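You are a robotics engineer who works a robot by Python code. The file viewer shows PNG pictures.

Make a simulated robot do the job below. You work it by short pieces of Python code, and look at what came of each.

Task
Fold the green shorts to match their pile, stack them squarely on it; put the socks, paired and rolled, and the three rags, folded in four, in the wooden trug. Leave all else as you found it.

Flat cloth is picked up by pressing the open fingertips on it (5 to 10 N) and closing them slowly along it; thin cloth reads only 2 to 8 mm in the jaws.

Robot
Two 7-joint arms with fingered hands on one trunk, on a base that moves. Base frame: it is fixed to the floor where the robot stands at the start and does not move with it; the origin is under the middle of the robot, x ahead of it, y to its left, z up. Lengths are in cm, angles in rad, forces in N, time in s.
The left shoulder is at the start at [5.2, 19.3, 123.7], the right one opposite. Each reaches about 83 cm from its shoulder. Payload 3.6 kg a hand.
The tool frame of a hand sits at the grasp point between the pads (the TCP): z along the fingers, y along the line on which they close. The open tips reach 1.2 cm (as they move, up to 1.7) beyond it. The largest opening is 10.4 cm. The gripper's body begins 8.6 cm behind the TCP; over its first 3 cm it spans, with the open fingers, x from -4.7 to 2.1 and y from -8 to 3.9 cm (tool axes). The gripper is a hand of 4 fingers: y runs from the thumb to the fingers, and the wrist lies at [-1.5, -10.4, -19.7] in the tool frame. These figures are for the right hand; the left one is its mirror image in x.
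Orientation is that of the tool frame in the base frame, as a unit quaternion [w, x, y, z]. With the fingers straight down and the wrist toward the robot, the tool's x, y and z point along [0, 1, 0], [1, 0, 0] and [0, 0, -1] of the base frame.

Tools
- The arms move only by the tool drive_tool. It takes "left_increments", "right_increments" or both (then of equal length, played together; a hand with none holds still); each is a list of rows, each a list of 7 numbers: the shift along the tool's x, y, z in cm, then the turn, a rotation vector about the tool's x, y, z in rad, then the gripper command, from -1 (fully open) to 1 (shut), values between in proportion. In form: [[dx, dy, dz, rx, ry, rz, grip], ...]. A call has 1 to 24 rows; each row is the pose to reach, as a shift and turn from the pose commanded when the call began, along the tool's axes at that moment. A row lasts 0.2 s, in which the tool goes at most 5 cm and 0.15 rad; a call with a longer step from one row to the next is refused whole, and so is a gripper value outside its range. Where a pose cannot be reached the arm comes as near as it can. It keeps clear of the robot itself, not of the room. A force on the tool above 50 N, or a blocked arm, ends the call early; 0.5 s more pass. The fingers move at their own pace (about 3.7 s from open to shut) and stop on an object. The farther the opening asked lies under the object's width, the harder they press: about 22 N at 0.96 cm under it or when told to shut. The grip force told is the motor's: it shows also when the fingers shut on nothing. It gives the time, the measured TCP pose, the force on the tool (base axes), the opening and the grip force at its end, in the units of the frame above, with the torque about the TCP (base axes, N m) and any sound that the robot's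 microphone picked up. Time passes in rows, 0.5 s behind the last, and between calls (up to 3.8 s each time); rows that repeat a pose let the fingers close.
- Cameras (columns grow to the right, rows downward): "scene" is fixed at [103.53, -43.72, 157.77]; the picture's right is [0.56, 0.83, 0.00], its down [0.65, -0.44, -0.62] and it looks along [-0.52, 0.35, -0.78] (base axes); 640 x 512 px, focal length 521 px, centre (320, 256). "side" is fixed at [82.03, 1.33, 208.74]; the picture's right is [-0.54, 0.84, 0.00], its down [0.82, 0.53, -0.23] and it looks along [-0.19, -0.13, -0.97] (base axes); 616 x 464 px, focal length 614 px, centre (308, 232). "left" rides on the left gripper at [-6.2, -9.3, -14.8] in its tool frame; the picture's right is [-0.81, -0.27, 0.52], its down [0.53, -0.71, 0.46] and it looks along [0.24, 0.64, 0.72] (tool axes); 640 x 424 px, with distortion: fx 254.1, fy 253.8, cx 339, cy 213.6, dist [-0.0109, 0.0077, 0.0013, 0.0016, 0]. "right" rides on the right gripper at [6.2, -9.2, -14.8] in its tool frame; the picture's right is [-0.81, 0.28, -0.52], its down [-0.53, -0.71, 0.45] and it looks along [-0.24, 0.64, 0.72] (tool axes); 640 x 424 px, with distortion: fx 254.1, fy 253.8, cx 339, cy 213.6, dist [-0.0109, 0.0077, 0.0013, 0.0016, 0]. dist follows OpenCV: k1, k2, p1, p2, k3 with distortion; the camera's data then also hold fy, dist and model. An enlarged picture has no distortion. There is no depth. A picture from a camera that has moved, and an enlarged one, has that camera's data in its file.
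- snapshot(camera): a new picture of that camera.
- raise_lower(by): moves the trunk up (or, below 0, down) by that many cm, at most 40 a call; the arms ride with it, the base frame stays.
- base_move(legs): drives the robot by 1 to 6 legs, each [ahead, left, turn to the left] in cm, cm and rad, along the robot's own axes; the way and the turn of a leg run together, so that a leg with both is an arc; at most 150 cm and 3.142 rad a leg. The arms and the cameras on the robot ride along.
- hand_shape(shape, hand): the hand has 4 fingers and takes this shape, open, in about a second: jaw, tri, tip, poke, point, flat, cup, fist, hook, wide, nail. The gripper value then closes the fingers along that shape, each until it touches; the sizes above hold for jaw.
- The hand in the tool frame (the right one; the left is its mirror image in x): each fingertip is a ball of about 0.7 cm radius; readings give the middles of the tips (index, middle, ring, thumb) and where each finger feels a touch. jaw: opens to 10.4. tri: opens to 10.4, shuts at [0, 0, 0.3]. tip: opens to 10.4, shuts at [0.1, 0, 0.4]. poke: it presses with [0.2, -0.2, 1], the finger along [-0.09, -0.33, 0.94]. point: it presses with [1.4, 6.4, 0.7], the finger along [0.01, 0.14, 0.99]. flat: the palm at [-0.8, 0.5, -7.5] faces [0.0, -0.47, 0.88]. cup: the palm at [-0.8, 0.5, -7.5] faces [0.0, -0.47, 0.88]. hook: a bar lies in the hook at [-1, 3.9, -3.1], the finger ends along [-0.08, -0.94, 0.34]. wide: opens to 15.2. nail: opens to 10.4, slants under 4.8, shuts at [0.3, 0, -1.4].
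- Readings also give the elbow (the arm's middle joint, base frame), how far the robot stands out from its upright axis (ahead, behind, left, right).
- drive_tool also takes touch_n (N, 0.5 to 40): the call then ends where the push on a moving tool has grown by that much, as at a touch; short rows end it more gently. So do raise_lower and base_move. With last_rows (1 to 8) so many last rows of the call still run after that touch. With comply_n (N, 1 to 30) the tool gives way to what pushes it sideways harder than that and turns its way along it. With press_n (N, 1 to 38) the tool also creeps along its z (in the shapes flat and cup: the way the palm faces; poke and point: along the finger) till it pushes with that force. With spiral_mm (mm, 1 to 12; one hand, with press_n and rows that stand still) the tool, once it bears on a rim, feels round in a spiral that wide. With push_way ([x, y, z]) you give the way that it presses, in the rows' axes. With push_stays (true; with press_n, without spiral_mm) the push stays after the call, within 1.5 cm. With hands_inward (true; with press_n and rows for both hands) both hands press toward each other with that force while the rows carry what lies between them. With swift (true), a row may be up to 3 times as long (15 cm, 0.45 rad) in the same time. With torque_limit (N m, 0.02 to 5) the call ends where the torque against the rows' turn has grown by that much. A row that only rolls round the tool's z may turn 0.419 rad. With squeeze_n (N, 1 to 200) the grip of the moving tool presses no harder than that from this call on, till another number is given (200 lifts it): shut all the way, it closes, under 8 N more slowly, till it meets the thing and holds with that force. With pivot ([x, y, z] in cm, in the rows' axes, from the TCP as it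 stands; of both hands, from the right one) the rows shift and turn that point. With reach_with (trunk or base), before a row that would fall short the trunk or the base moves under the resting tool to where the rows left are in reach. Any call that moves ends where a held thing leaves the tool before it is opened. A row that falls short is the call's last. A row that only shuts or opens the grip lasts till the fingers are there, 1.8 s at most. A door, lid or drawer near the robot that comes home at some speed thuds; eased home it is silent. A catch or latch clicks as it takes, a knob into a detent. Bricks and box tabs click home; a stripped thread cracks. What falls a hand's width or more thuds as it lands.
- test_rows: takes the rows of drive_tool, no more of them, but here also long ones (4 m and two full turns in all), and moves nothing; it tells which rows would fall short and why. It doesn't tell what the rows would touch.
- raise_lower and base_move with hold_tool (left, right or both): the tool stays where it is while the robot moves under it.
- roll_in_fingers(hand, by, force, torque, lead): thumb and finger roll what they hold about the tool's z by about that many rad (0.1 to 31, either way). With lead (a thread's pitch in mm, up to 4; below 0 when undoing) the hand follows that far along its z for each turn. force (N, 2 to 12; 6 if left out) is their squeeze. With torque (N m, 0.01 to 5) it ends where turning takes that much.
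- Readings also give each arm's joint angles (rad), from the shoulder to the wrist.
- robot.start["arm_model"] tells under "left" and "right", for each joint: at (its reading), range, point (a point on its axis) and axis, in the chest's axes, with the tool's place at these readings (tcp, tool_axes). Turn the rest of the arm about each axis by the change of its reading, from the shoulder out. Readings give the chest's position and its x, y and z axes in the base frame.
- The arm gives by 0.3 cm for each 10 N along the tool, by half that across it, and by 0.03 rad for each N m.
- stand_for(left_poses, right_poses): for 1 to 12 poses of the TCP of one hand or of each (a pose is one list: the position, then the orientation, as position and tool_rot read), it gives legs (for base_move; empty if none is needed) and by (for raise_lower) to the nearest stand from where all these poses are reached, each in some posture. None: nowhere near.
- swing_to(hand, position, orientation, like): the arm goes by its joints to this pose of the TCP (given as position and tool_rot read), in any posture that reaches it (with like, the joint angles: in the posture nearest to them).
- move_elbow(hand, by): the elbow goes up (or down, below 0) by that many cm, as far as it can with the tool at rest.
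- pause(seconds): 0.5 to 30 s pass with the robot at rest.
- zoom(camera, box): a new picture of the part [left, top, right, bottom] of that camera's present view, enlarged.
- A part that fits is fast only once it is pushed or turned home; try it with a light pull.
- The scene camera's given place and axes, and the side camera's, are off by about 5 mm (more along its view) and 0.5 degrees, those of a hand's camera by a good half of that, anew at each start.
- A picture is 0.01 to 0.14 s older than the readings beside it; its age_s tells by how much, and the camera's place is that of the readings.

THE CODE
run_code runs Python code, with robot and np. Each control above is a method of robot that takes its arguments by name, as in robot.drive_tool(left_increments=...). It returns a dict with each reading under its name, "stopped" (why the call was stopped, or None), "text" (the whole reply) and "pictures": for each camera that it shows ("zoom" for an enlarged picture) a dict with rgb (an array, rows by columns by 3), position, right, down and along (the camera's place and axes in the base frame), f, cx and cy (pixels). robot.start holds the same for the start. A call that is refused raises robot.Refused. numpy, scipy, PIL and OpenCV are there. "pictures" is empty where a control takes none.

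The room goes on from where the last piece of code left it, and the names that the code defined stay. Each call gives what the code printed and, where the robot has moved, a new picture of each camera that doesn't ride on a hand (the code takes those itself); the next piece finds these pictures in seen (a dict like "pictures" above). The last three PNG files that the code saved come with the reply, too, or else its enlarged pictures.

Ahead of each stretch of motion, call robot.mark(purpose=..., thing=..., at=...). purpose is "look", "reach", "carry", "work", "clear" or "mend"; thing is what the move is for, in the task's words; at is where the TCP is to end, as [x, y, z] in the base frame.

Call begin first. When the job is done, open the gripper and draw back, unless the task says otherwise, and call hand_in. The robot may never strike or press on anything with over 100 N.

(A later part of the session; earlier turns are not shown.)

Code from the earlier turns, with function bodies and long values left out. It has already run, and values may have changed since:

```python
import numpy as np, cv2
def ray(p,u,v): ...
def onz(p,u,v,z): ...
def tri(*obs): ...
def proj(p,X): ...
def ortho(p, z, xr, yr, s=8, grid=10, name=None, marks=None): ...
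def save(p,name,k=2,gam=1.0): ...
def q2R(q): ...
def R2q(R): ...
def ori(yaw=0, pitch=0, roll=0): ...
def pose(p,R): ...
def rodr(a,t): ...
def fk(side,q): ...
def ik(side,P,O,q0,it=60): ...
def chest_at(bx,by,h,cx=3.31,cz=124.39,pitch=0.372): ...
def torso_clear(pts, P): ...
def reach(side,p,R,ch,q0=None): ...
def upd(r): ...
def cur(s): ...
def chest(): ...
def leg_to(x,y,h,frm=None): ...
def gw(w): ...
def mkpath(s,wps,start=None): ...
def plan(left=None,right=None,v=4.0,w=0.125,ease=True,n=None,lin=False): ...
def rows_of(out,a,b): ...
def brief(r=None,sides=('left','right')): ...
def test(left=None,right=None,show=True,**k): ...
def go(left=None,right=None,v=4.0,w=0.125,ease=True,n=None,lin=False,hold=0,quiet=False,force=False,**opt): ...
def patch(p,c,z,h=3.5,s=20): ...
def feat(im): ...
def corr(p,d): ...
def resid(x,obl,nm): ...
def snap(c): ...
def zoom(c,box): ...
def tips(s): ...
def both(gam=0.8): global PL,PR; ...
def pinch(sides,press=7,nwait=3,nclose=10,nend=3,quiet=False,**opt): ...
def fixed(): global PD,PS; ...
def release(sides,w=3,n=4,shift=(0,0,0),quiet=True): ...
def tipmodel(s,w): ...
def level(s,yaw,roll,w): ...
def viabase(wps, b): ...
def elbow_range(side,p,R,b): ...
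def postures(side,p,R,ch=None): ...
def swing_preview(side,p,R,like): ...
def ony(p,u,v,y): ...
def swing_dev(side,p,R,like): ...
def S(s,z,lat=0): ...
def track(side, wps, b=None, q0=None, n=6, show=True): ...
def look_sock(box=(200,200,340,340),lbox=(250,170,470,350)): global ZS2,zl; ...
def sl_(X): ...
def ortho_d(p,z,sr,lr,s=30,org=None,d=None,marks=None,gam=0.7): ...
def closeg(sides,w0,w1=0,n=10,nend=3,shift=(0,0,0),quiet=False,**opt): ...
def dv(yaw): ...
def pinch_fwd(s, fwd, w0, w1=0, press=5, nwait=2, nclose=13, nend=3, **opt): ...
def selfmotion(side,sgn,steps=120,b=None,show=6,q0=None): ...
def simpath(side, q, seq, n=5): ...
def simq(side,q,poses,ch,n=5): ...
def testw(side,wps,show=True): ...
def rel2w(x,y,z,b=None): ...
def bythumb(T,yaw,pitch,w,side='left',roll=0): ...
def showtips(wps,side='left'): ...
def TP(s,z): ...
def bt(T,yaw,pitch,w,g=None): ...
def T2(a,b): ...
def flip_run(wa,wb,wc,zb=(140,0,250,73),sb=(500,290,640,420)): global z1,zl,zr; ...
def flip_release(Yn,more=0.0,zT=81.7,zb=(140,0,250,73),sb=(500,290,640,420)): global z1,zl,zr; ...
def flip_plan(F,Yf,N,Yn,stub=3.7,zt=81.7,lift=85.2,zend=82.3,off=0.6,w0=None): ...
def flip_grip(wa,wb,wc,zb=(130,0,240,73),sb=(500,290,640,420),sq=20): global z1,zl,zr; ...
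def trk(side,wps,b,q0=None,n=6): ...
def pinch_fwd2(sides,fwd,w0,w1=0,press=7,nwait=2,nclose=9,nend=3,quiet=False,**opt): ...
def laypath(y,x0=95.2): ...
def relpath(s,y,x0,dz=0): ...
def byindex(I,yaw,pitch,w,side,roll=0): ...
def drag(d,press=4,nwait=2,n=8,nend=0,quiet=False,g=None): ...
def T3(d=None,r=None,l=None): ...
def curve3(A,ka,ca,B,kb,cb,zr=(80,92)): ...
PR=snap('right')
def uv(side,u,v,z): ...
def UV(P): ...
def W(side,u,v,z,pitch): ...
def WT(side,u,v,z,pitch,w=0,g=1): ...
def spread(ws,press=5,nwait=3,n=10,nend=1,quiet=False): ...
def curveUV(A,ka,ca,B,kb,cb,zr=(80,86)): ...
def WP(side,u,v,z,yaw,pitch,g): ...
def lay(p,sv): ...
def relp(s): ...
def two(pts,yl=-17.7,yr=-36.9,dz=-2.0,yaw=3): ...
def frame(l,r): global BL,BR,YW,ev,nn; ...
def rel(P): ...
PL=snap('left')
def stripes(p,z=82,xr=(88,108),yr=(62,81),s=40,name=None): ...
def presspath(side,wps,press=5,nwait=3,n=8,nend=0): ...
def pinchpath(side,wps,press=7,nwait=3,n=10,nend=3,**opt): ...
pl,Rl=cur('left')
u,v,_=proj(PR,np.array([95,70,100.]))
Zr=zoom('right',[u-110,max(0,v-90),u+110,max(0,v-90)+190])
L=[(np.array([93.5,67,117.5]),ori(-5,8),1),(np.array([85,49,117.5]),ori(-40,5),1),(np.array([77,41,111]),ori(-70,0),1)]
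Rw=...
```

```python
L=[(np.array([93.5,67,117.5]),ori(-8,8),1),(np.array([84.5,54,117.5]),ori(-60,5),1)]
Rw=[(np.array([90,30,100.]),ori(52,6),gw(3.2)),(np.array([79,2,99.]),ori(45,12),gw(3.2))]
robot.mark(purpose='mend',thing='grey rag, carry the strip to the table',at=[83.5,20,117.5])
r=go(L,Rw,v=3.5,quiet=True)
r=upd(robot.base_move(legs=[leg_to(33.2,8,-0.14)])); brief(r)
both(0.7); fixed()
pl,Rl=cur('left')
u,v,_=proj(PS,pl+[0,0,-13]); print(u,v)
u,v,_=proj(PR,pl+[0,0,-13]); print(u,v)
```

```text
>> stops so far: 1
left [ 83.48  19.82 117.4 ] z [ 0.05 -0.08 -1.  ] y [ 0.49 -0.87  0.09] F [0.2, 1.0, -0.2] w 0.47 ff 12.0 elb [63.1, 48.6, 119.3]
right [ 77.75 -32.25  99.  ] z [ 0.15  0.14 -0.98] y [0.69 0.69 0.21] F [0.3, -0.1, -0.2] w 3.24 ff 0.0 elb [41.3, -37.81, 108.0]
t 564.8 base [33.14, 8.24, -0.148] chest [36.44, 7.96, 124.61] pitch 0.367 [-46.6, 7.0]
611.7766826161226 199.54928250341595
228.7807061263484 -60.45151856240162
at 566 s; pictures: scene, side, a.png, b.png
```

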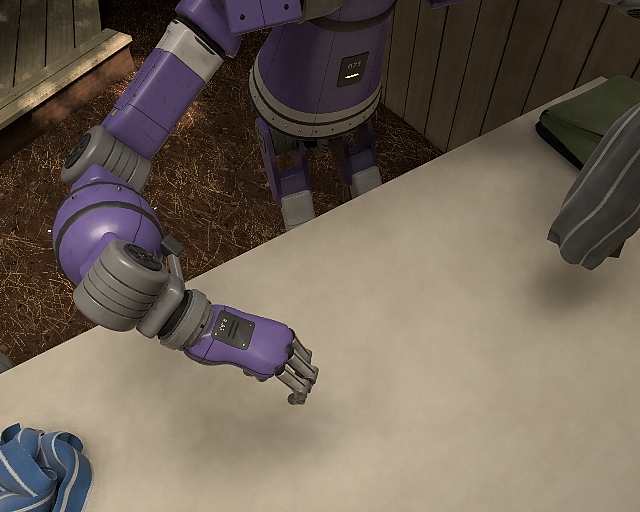

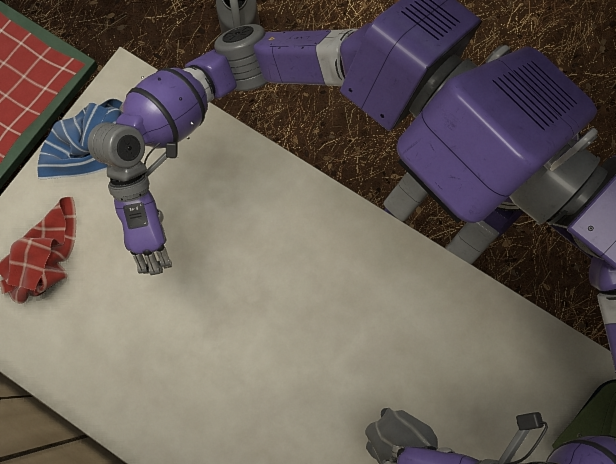

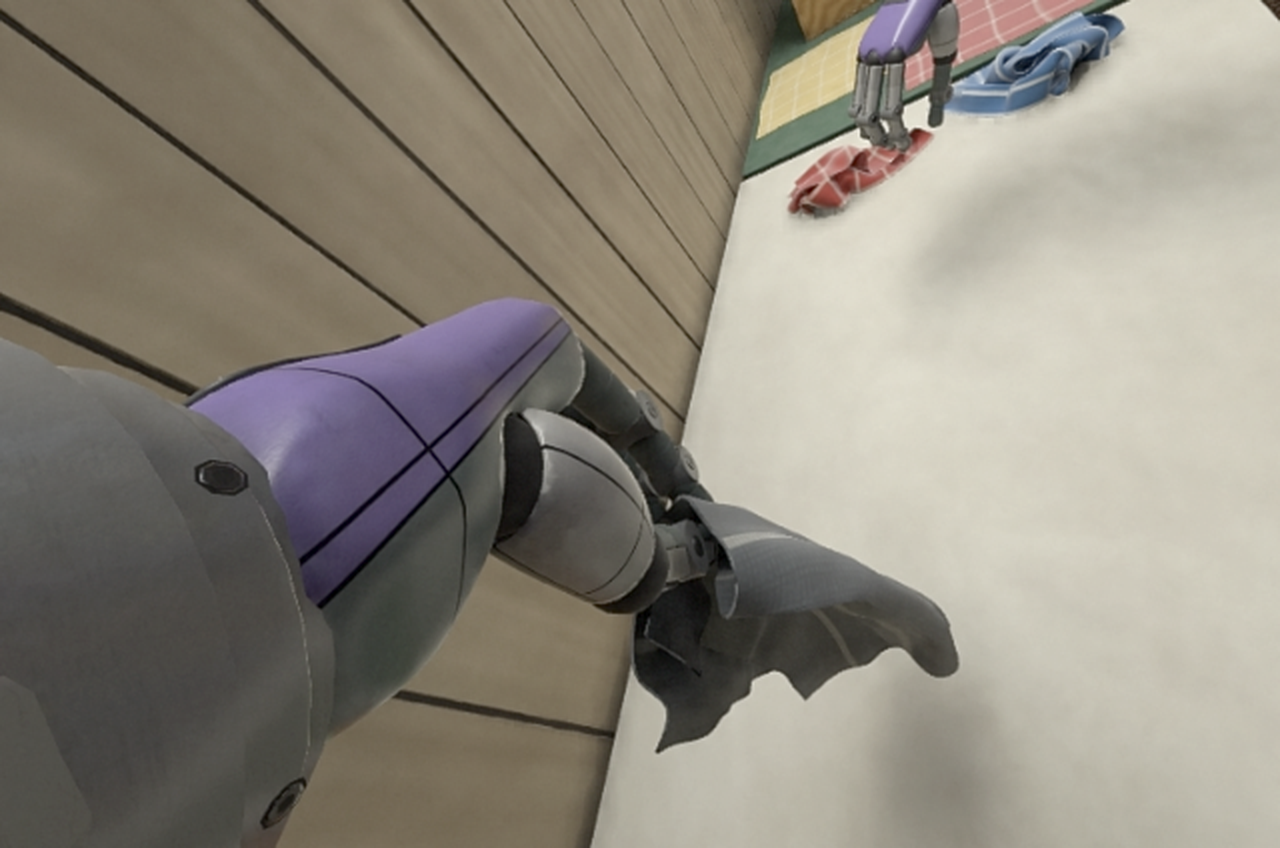

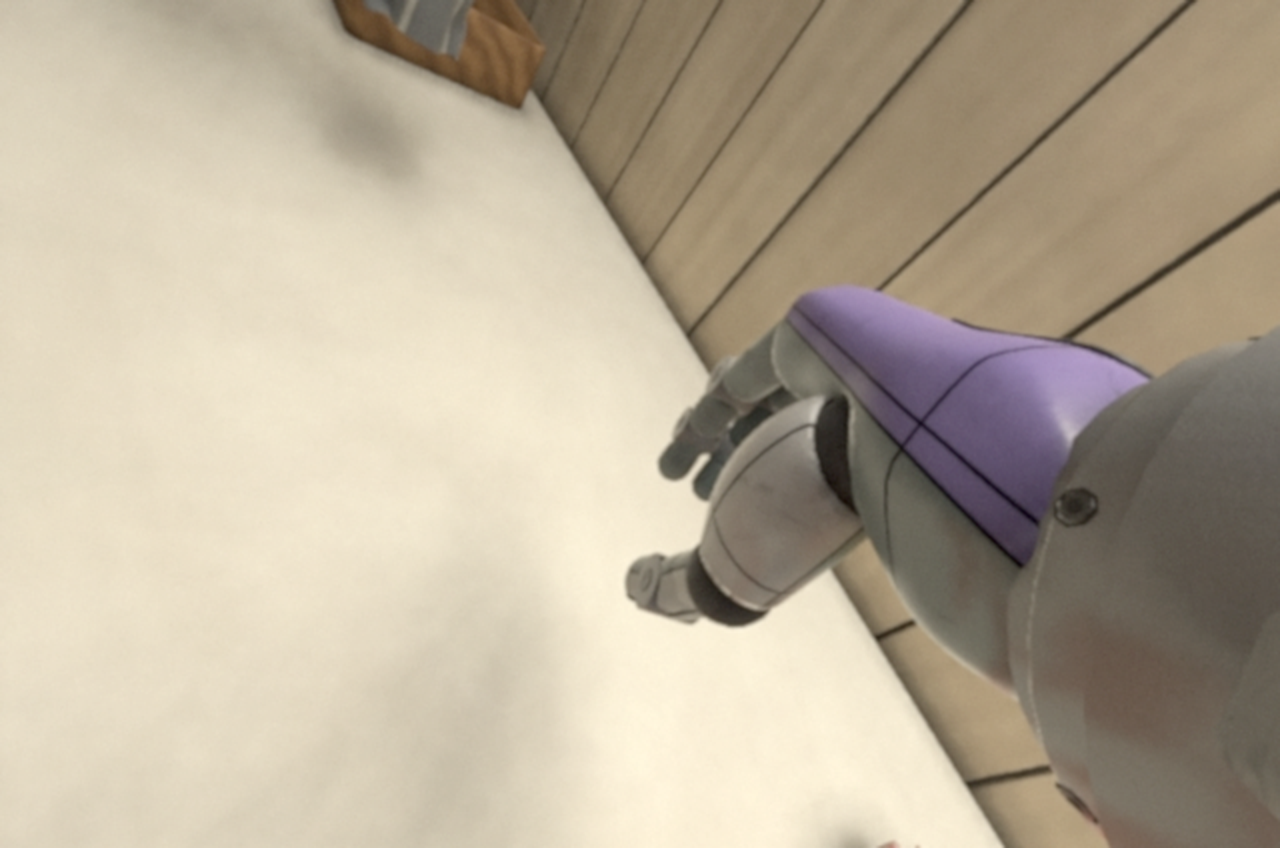

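```python
ZS=zoom('scene',[510,150,640,290]); save(ZS,'a.png',1.6,0.55)
ZD=zoom('side',[350,390,450,464]); save(ZD,'b.png',1.6,0.55)
Zl=zoom('left',[300,230,500,390]); save(Zl,'c.png',1.6,0.55)
```

```text
at 568 s; pictures: a.png, b.png, c.png
```

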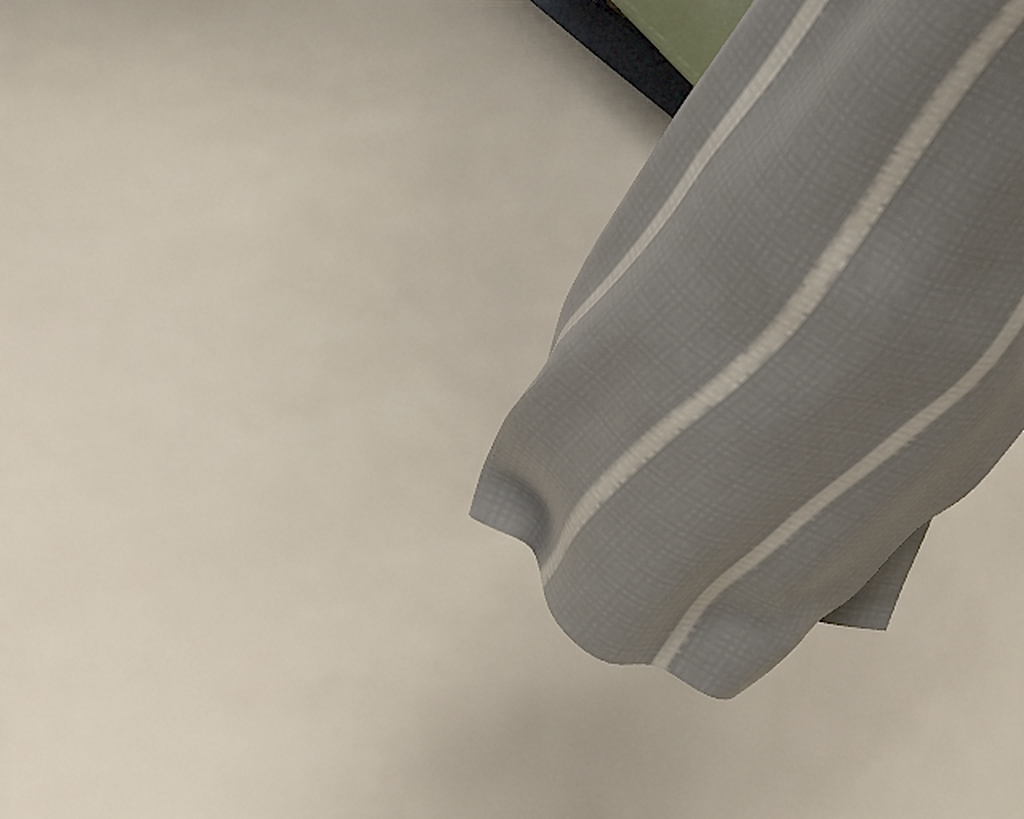

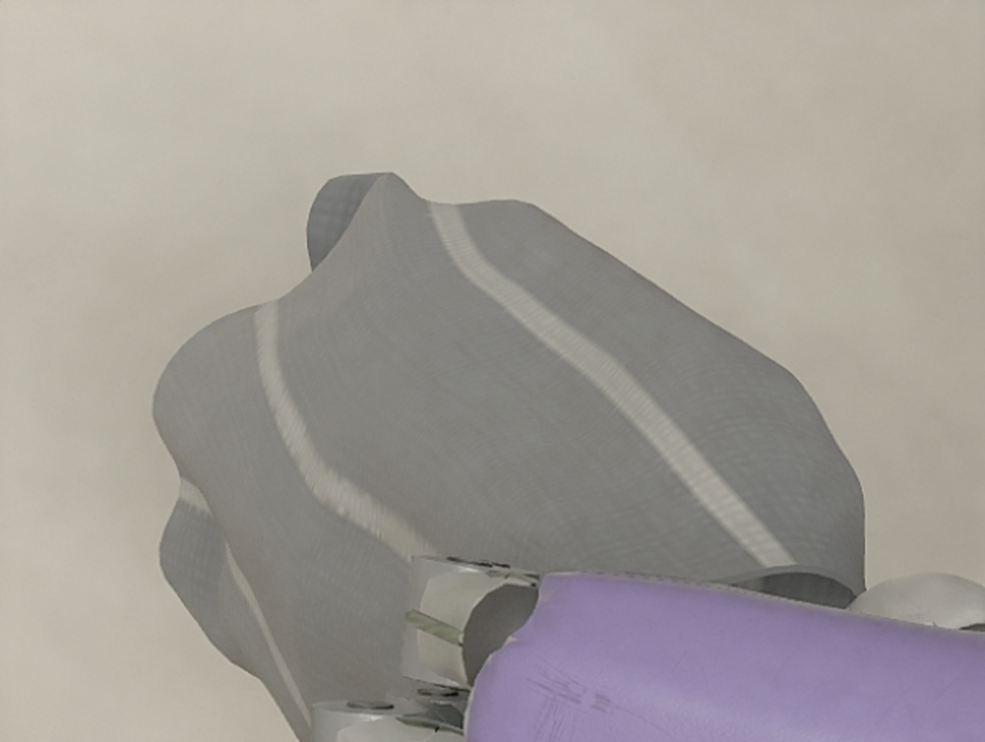

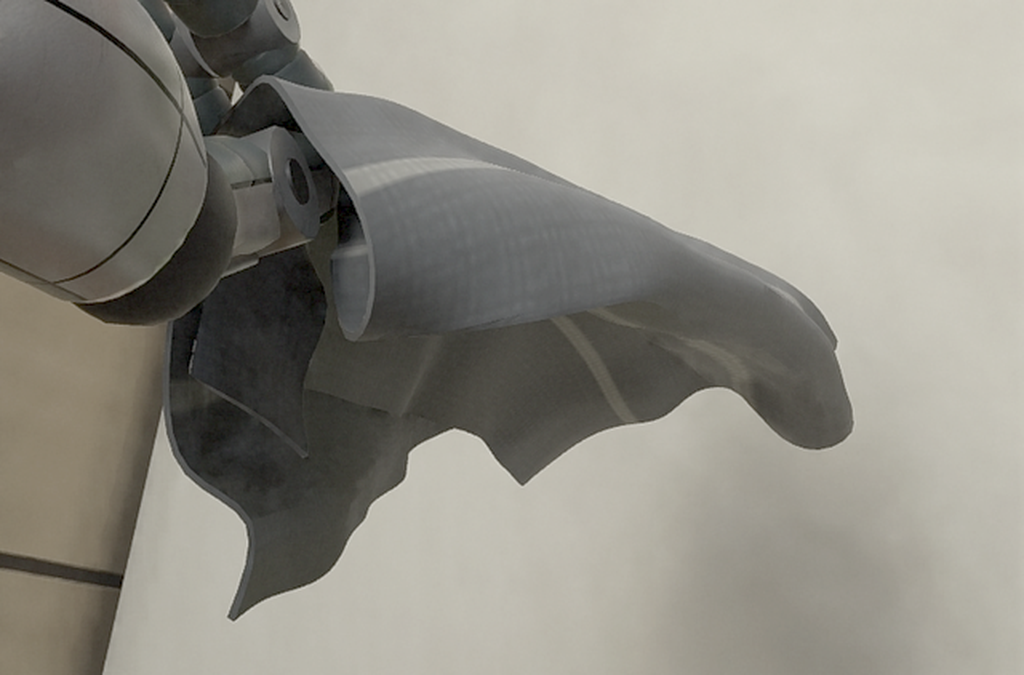

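```python
k=1.6
for nme,obs in [('mid',[(ZS,548/k,583/k),(ZD,268/k,305/k)]),('s1',[(ZS,660/k,665/k),(ZD,182/k,487/k)]),('pleat',[(ZS,471/k,515/k),(ZD,380/k,175/k)]),('corner',[(ZS,886/k,628/k),(Zl,522/k,485/k)]),('foldc',[(ZD,520/k,202/k),(Zl,835/k,440/k)])]:
    P,e=tri(*obs); print(nme,P,e,(P-pl).round(1))
track('left',[(np.array([83,22,107]),ori(-70,0),1),(np.array([83,14,104]),ori(-70,-5),1),(np.array([83,0,92]),ori(-70,-15),1),(np.array([83,-12,83]),ori(-70,-25),1)])
```

```text
mid [81.6  16.56 93.46] [0.05, 0.05] [ -1.9  -3.3 -23.9]
s1 [85.12 16.92 93.34] [0.02, 0.02] [  1.6  -2.9 -24.1]
pleat [78.56 17.17 92.96] [0.09, 0.09] [ -4.9  -2.6 -24.4]
corner [87.99 21.82 94.44] [0.01, 0.01] [  4.5   2.  -23. ]
foldc [78.07 19.38 95.78] [0.56, 0.56] [ -5.4  -0.4 -21.6]
[ 83  22 107] err 0.0 [ 1.35  1.04 -0.71  1.88  1.62 -1.37 -0.37] elb [ 61.  50. 116.] marg 0.63
[ 83  14 104] err 0.0 [ 1.43  0.8  -0.86  1.86  1.41 -1.42 -0.18] elb [ 65.  44. 114.] marg 0.59
[83  0 92] err 0.0 [ 1.42  0.33 -1.14  1.5   1.08 -1.37 -0.06] elb [ 69.  30. 110.] marg 0.64
[ 83 -12  83] err 0.0 [ 1.48 -0.32 -1.25  0.48  1.04 -1.19 -0.31] elb [ 65.  11. 112.] marg 0.08
at 568 s; pictures: none, as the robot has not moved
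```

```python
X=82
L=[(np.array([X+0.5,26,110.]),ori(-64,2),1),(np.array([X,27.5,105.3]),ori(-66,0),1),(np.array([X,24,103.8]),ori(-66,-3),1),(np.array([X,18,102.6]),ori(-66,-6),1),(np.array([X,12,99.5]),ori(-66,-9),1),(np.array([X,4,92.5]),ori(-66,-13),1),(np.array([X,-1.5,87.5]),ori(-66,-16),1)]
robot.mark(purpose='mend',thing='grey rag, lay the strip flat',at=[X,-6,82.5])
r=go(L,v=2.6)
both(0.7); fixed()
u,v,_=proj(PS,np.array([X,10,84.])); ZS=zoom('scene',[u-100,v-80,min(640,u+100),v+80]); save(ZS,'c.png',2,0.6)
```

```text
>> left joints allow a turn about the tool's z of: [1.047, -2.269]
>> stops so far: 1
left [82.   -1.65 87.5 ] z [-0.11  0.25 -0.96] y [ 0.39 -0.88 -0.27] F [0.3, 1.2, 0.5] w 0.47 ff 12.2 elb [67.7, 28.6, 107.4]
t 572.6 base [33.13, 8.21, -0.148] chest [36.42, 7.85, 124.68] pitch 0.366 [-46.6, 7.0]
at 573 s; pictures: scene, side, a.png, b.png, c.png
```

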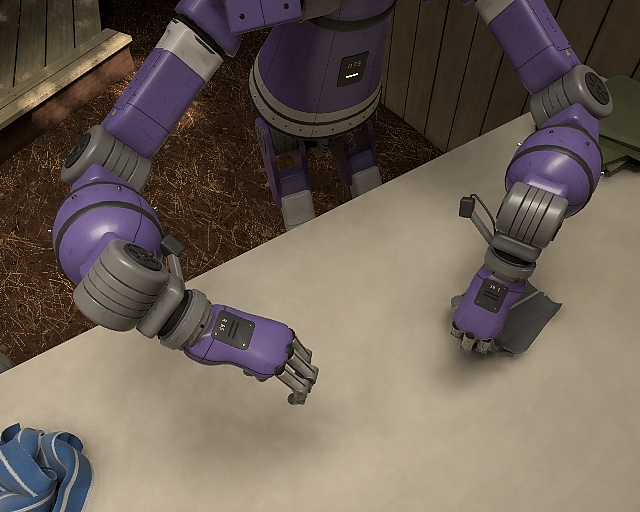

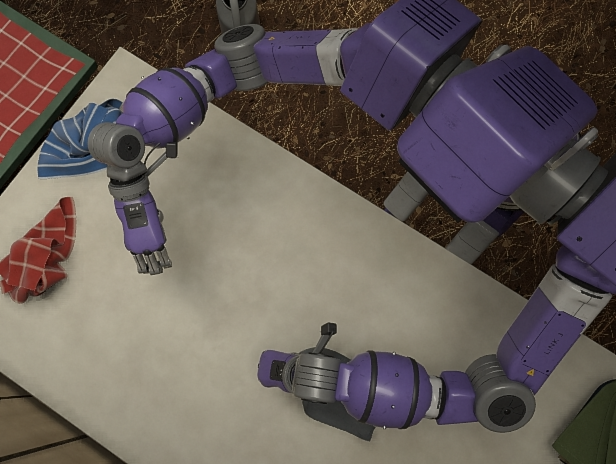

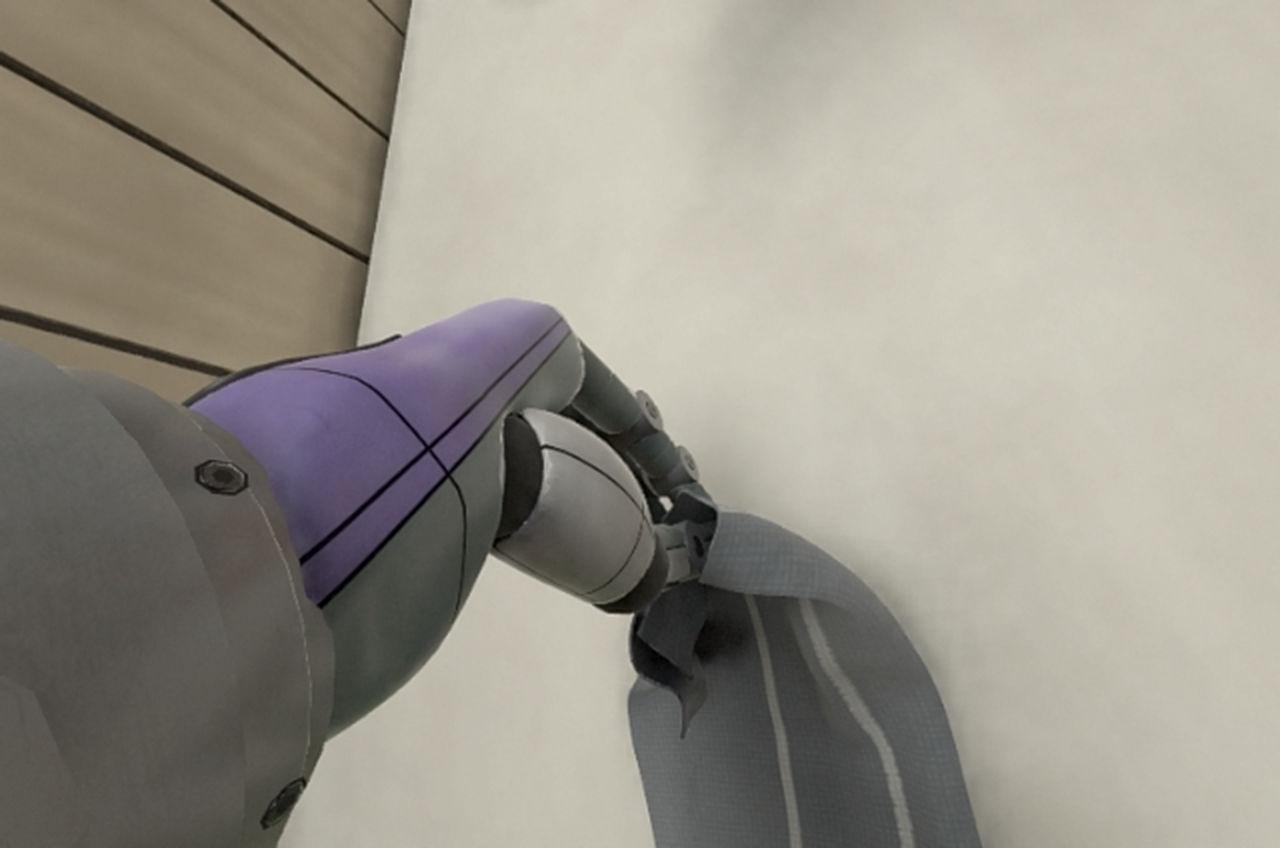

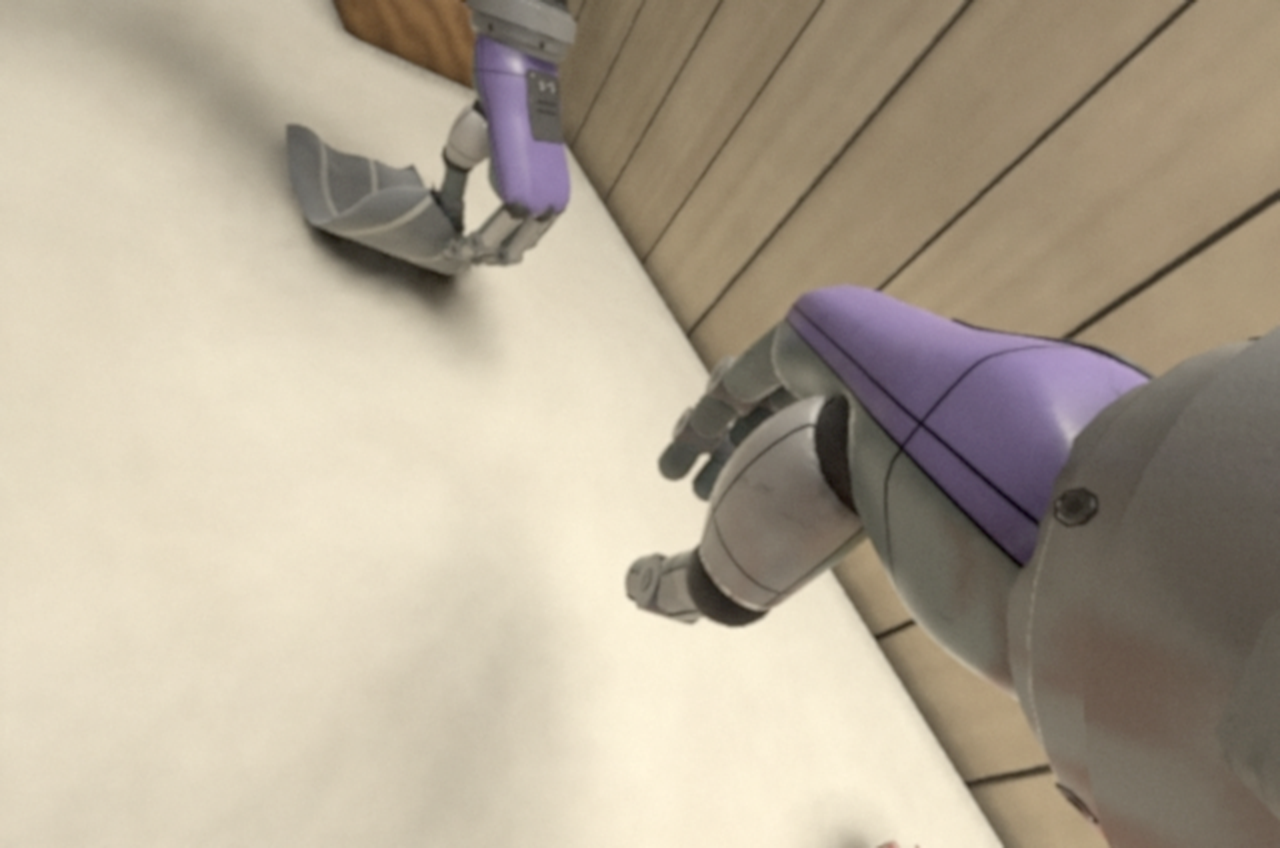

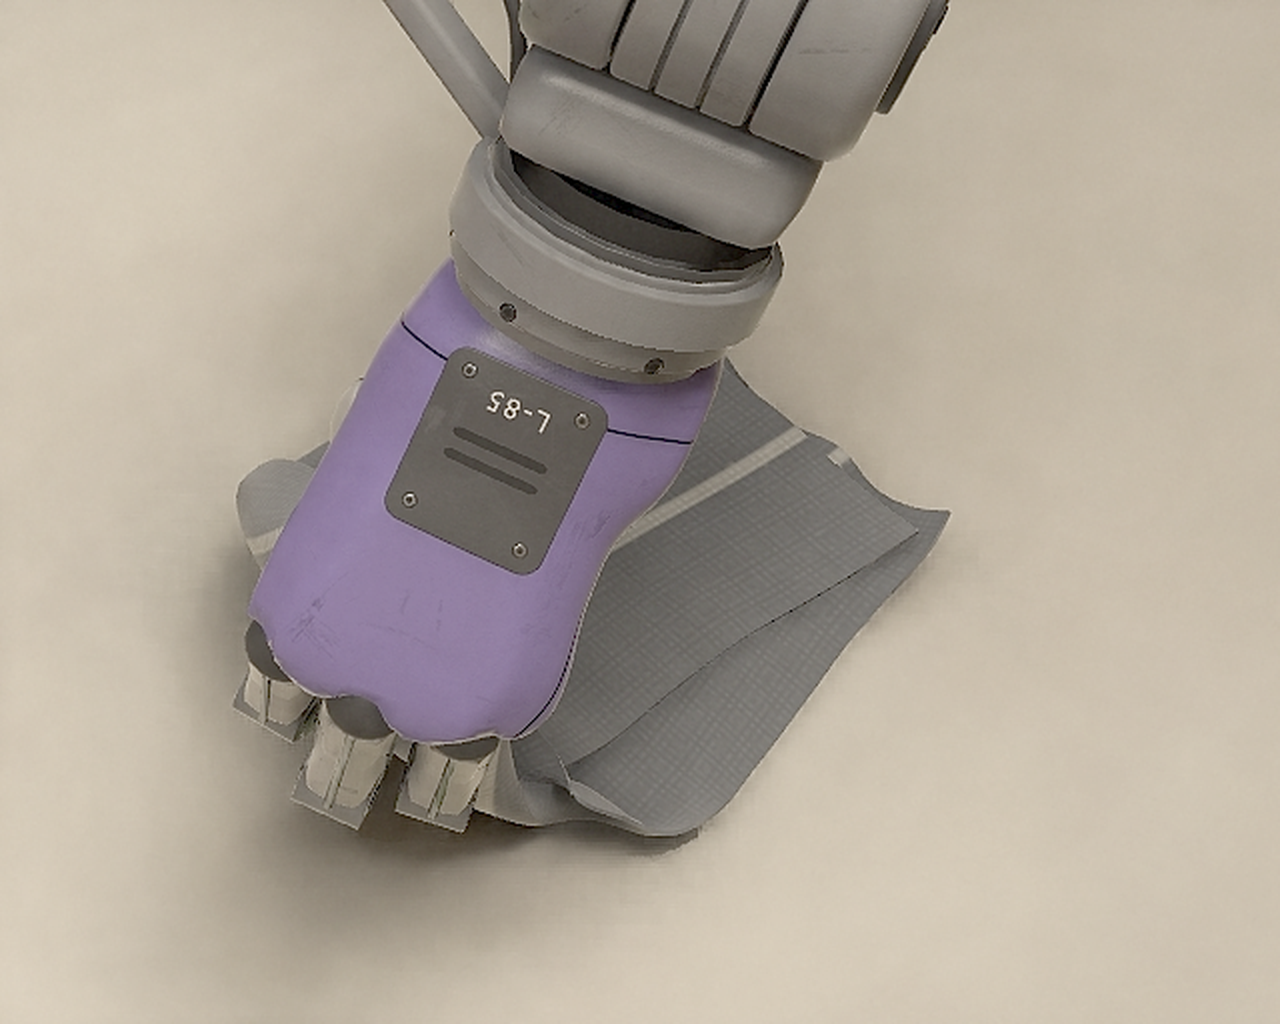

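```python
L=[(np.array([X,-5,84.2]),ori(-68,-18),1),(np.array([X,-7,82.4]),ori(-70,-18),1)]
r=go(L,v=1.6,quiet=True)
pl,Rl=cur('left')
robot.mark(purpose='clear',thing='grey rag',at=(pl+[0,0,6]).tolist())
r=release(['left'],w=3.5,n=5,shift=(0.2,-0.9,0.4))
both(0.7); brief(r)
u,v,_=proj(PR,np.array([X,2,82.])); Zr=zoom('right',[u-60,max(0,v-55),u+60,v+45]); save(Zr,'b.png',2,0.6)
```

```text
>> left joints allow a turn about the tool's z of: [0.524, -1.571]
>> stops so far: 1
left [82.26 -7.84 82.85] z [-0.11  0.29 -0.95] y [ 0.32 -0.89 -0.31] F [0.2, 1.0, 0.4] w 3.56 ff 0.0 elb [67.0, 20.6, 107.3]
right [ 77.76 -32.35  98.97] z [ 0.15  0.14 -0.98] y [0.69 0.69 0.21] F [0.2, -0.1, -0.4] w 3.24 ff 0.1 elb [41.3, -37.8, 108.1]
t 575.7 base [33.13, 8.21, -0.148] chest [36.42, 7.86, 124.68] pitch 0.366 [-46.6, 7.0]
at 576 s; pictures: scene, side, a.png, b.png
```

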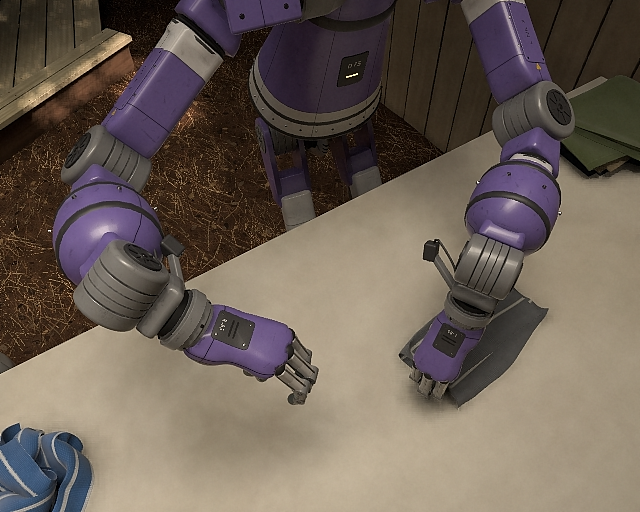

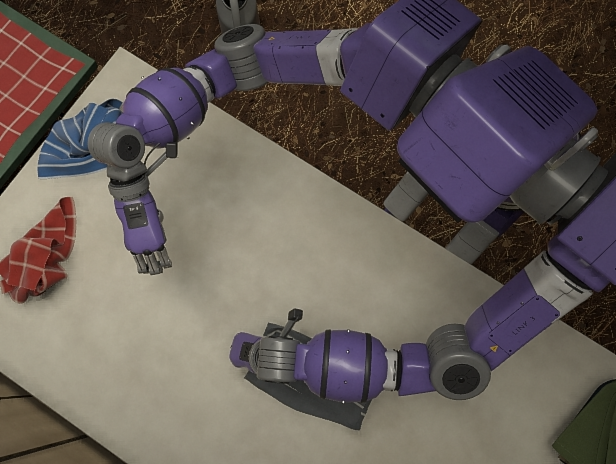

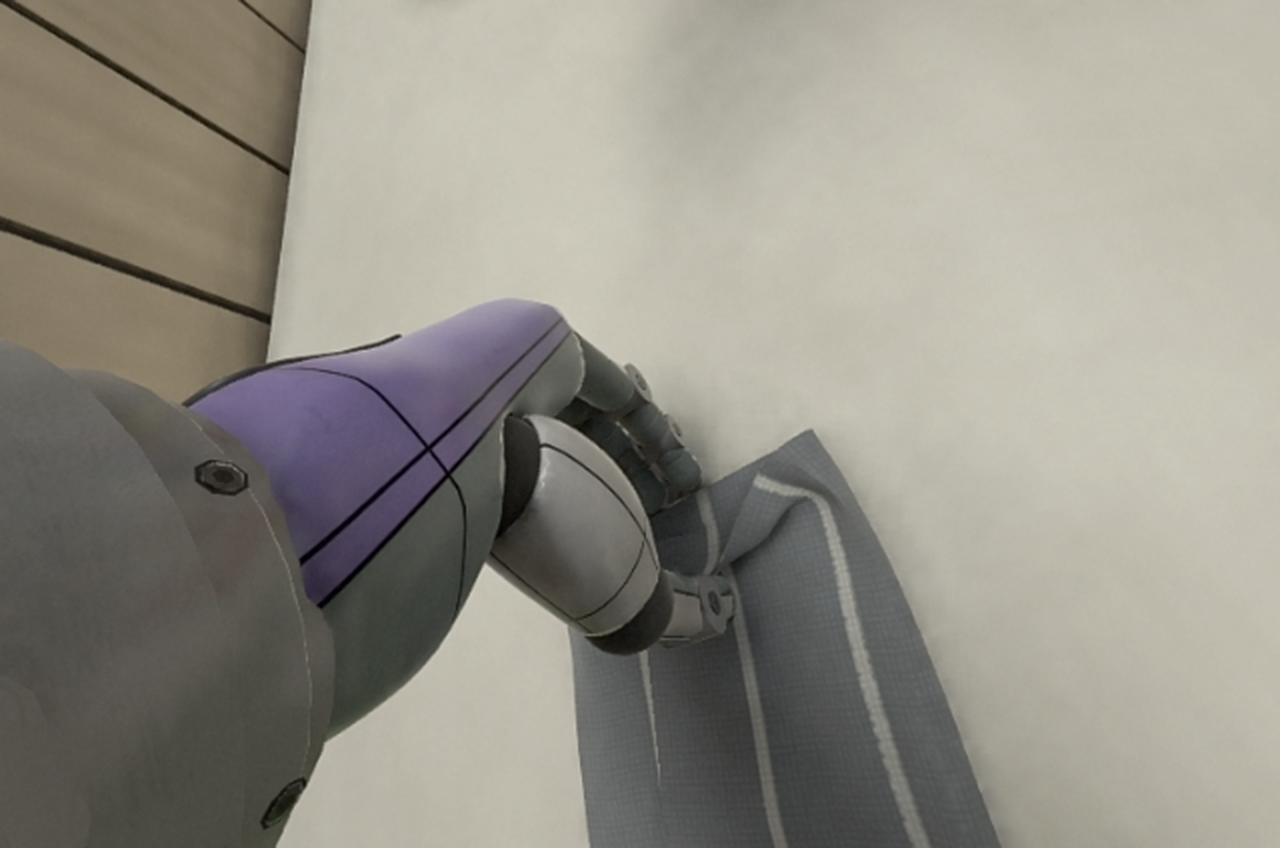

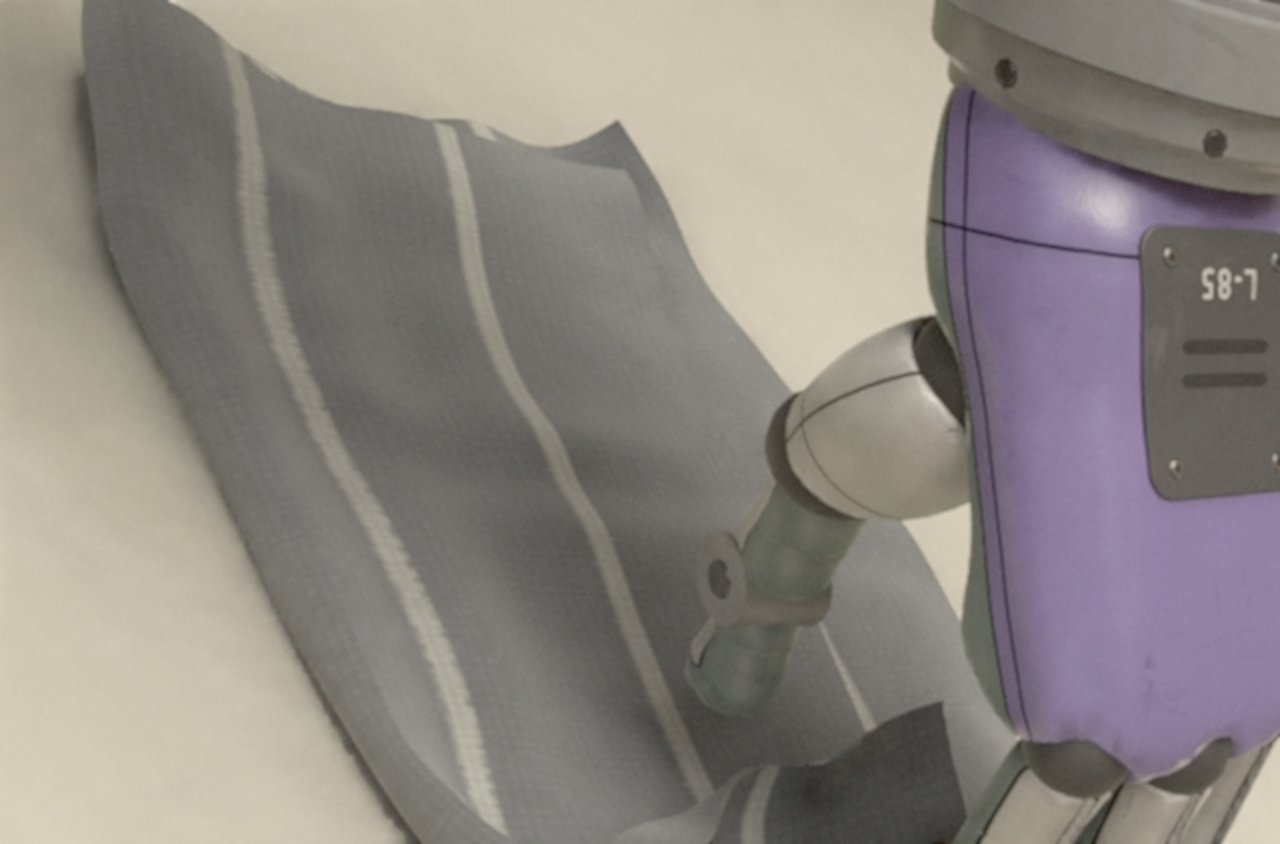

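```python
pl,Rl=cur('left')
L=[(pl+[0,-0.3,3.5],ori(-68,-14),gw(3.5)),(np.array([78,-3,93.]),ori(-45,-5),gw(3.5)),(np.array([72,12,96.]),ori(-20,0),gw(3.5))]
r=go(L,v=3.5)
both(0.7); fixed()
u,v,_=proj(PD,np.array([82,4,80.])); ZD=zoom('side',[u-90,v-70,u+90,min(464,v+70)]); ortho(ZD,80.4,(68,96),(-14,24),s=30,grid=5,name='b.png')
u,v,_=proj(PS,np.array([82,4,80.])); ZS=zoom('scene',[u-100,v-80,min(640,u+100),v+80]); save(ZS,'c.png',2,0.6)
```

```text
>> left joints allow a turn about the tool's z of: [4.363, -0.349]
>> stops so far: 1
left [71.93 11.96 95.98] z [-0. -0. -1.] y [ 0.94 -0.34 -0.  ] F [0.2, 0.7, 0.1] w 3.56 ff 0.1 elb [60.2, 44.2, 106.2]
t 578.6 base [33.13, 8.21, -0.148] chest [36.48, 7.84, 124.56] pitch 0.368 [-46.6, 7.0]
at 579 s; pictures: scene, side, a.png, b.png, c.png
```

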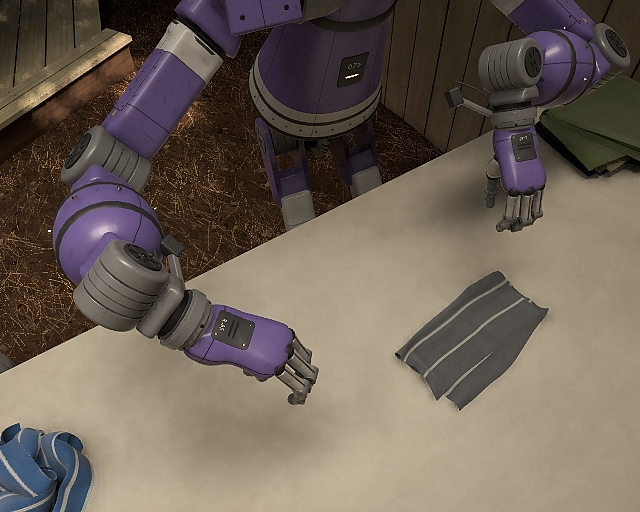

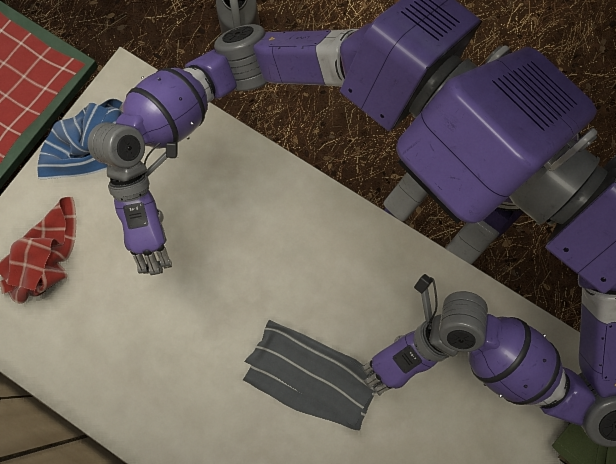

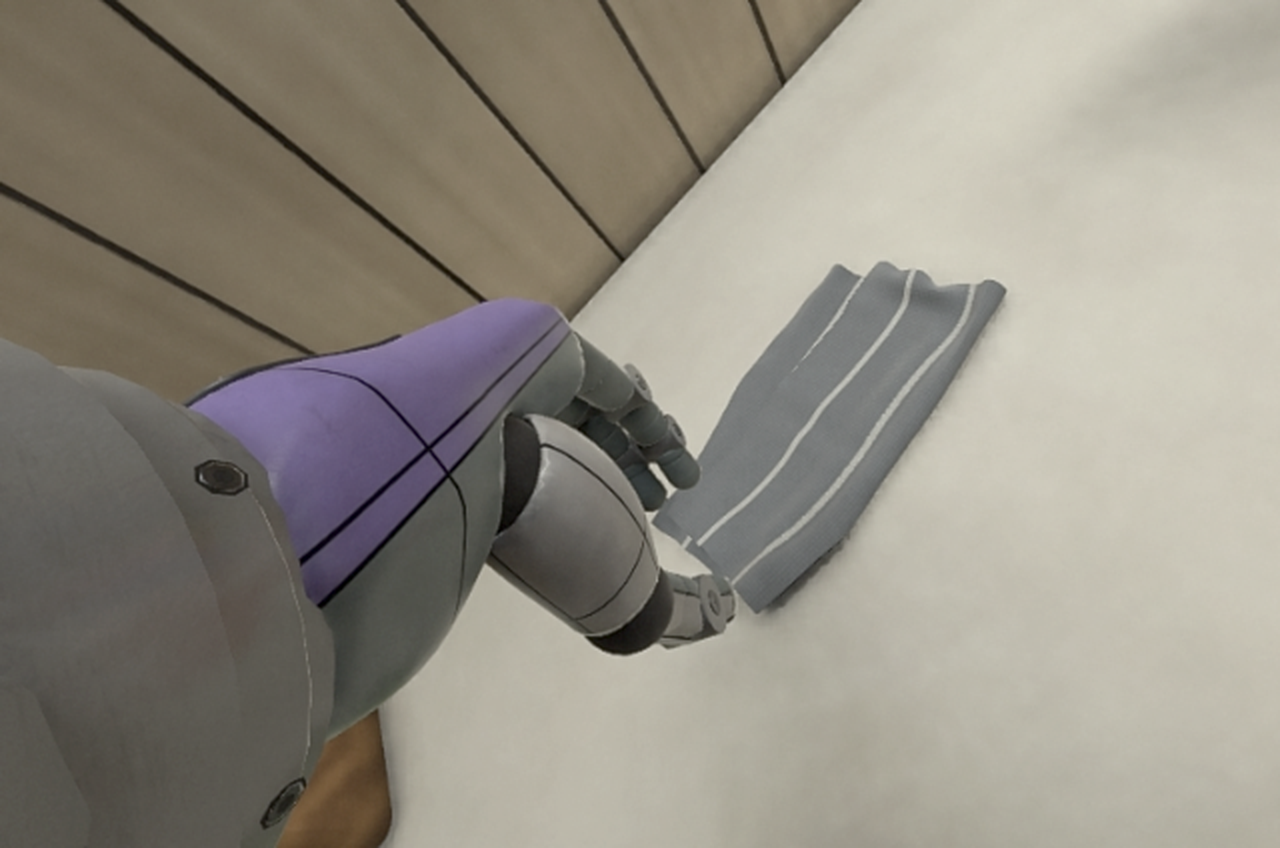

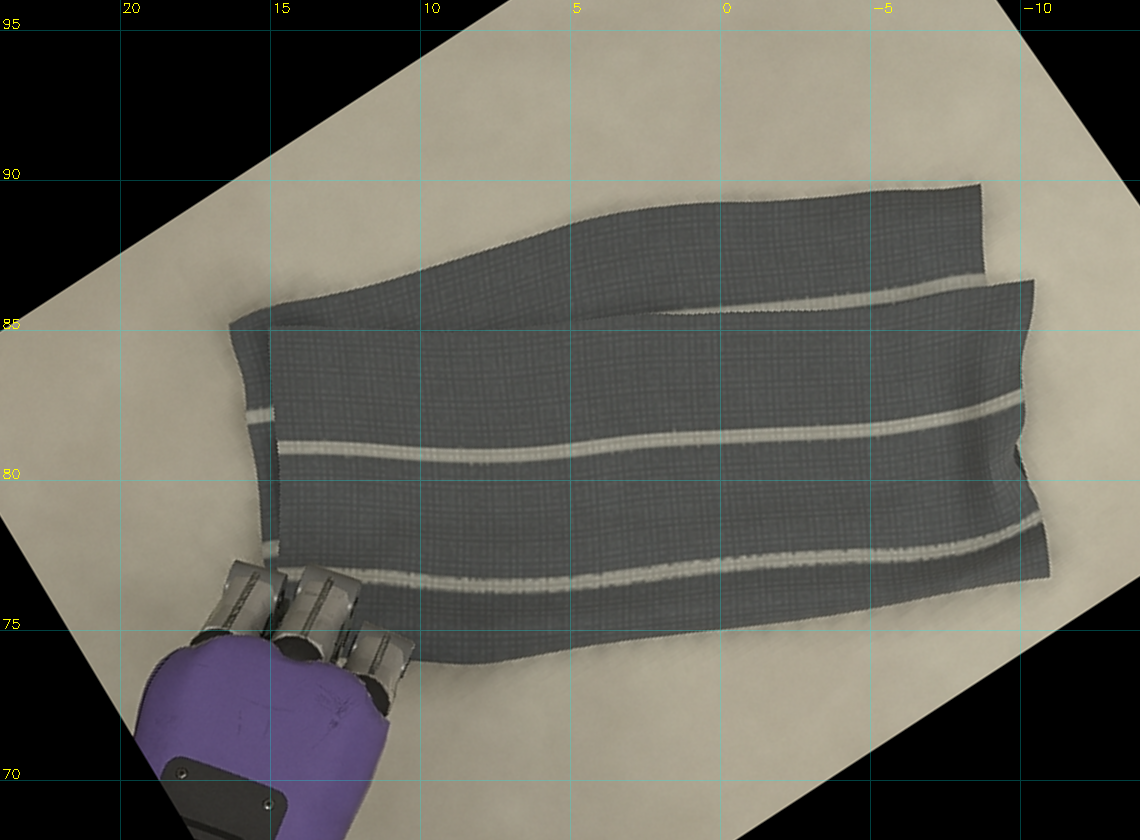

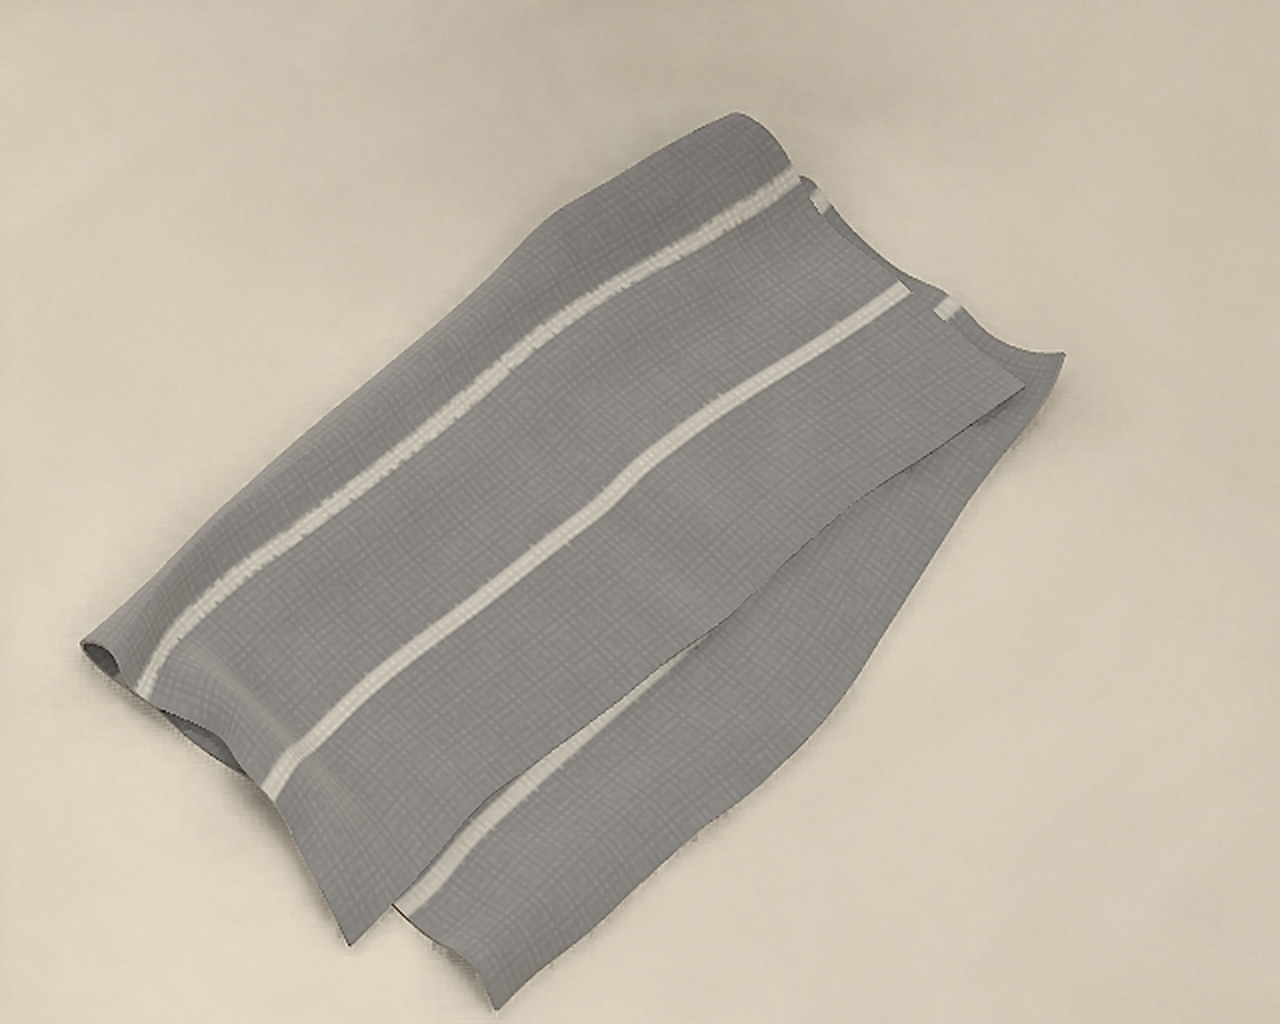

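```python
A=bythumb((86.65,-5.75,81.35),4,0.5,2.4,'right')
Rw=[(np.array([84,-17,94.]),ori(20,6),gw(2.8)),(A[0]+[-0.3,-0.5,4],ori(4,0.5),gw(2.4)),A]
robot.mark(purpose='mend',thing='grey rag, take a corner to refold it',at=A[0].tolist())
r=go(right=Rw,v=3.5)
print(tips('right'))
both(0.7)
u,v,_=proj(PL,A[0]); Zl=zoom('left',[u-45,v-40,u+45,v+30]); save(Zl,'a.png',1.5,0.6)
u,v,_=proj(PS,A[0]); ZS=zoom('scene',[u-60,v-50,u+60,v+50]); save(ZS,'c.png',1.5,0.6)
```

```text
>> right joints allow a turn about the tool's z of: [1.745, -1.571]
>> stops so far: 1
right [88.57 -5.57 81.63] z [ 0.01 -0.   -1.  ] y [1.   0.07 0.01] F [0.3, -0.1, -0.1] w 2.56 ff 0.0 elb [51.8, -19.6, 98.4]
t 581.4 base [33.13, 8.21, -0.148] chest [36.48, 7.85, 124.56] pitch 0.368 [-46.6, 7.0]
[[90.4  -4.81 81.2 ]
 [90.57 -6.53 81.29]
 [90.77 -8.15 81.65]
 [86.59 -5.75 81.28]]
at 581 s; pictures: scene, side, b.png, a.png, c.png
```

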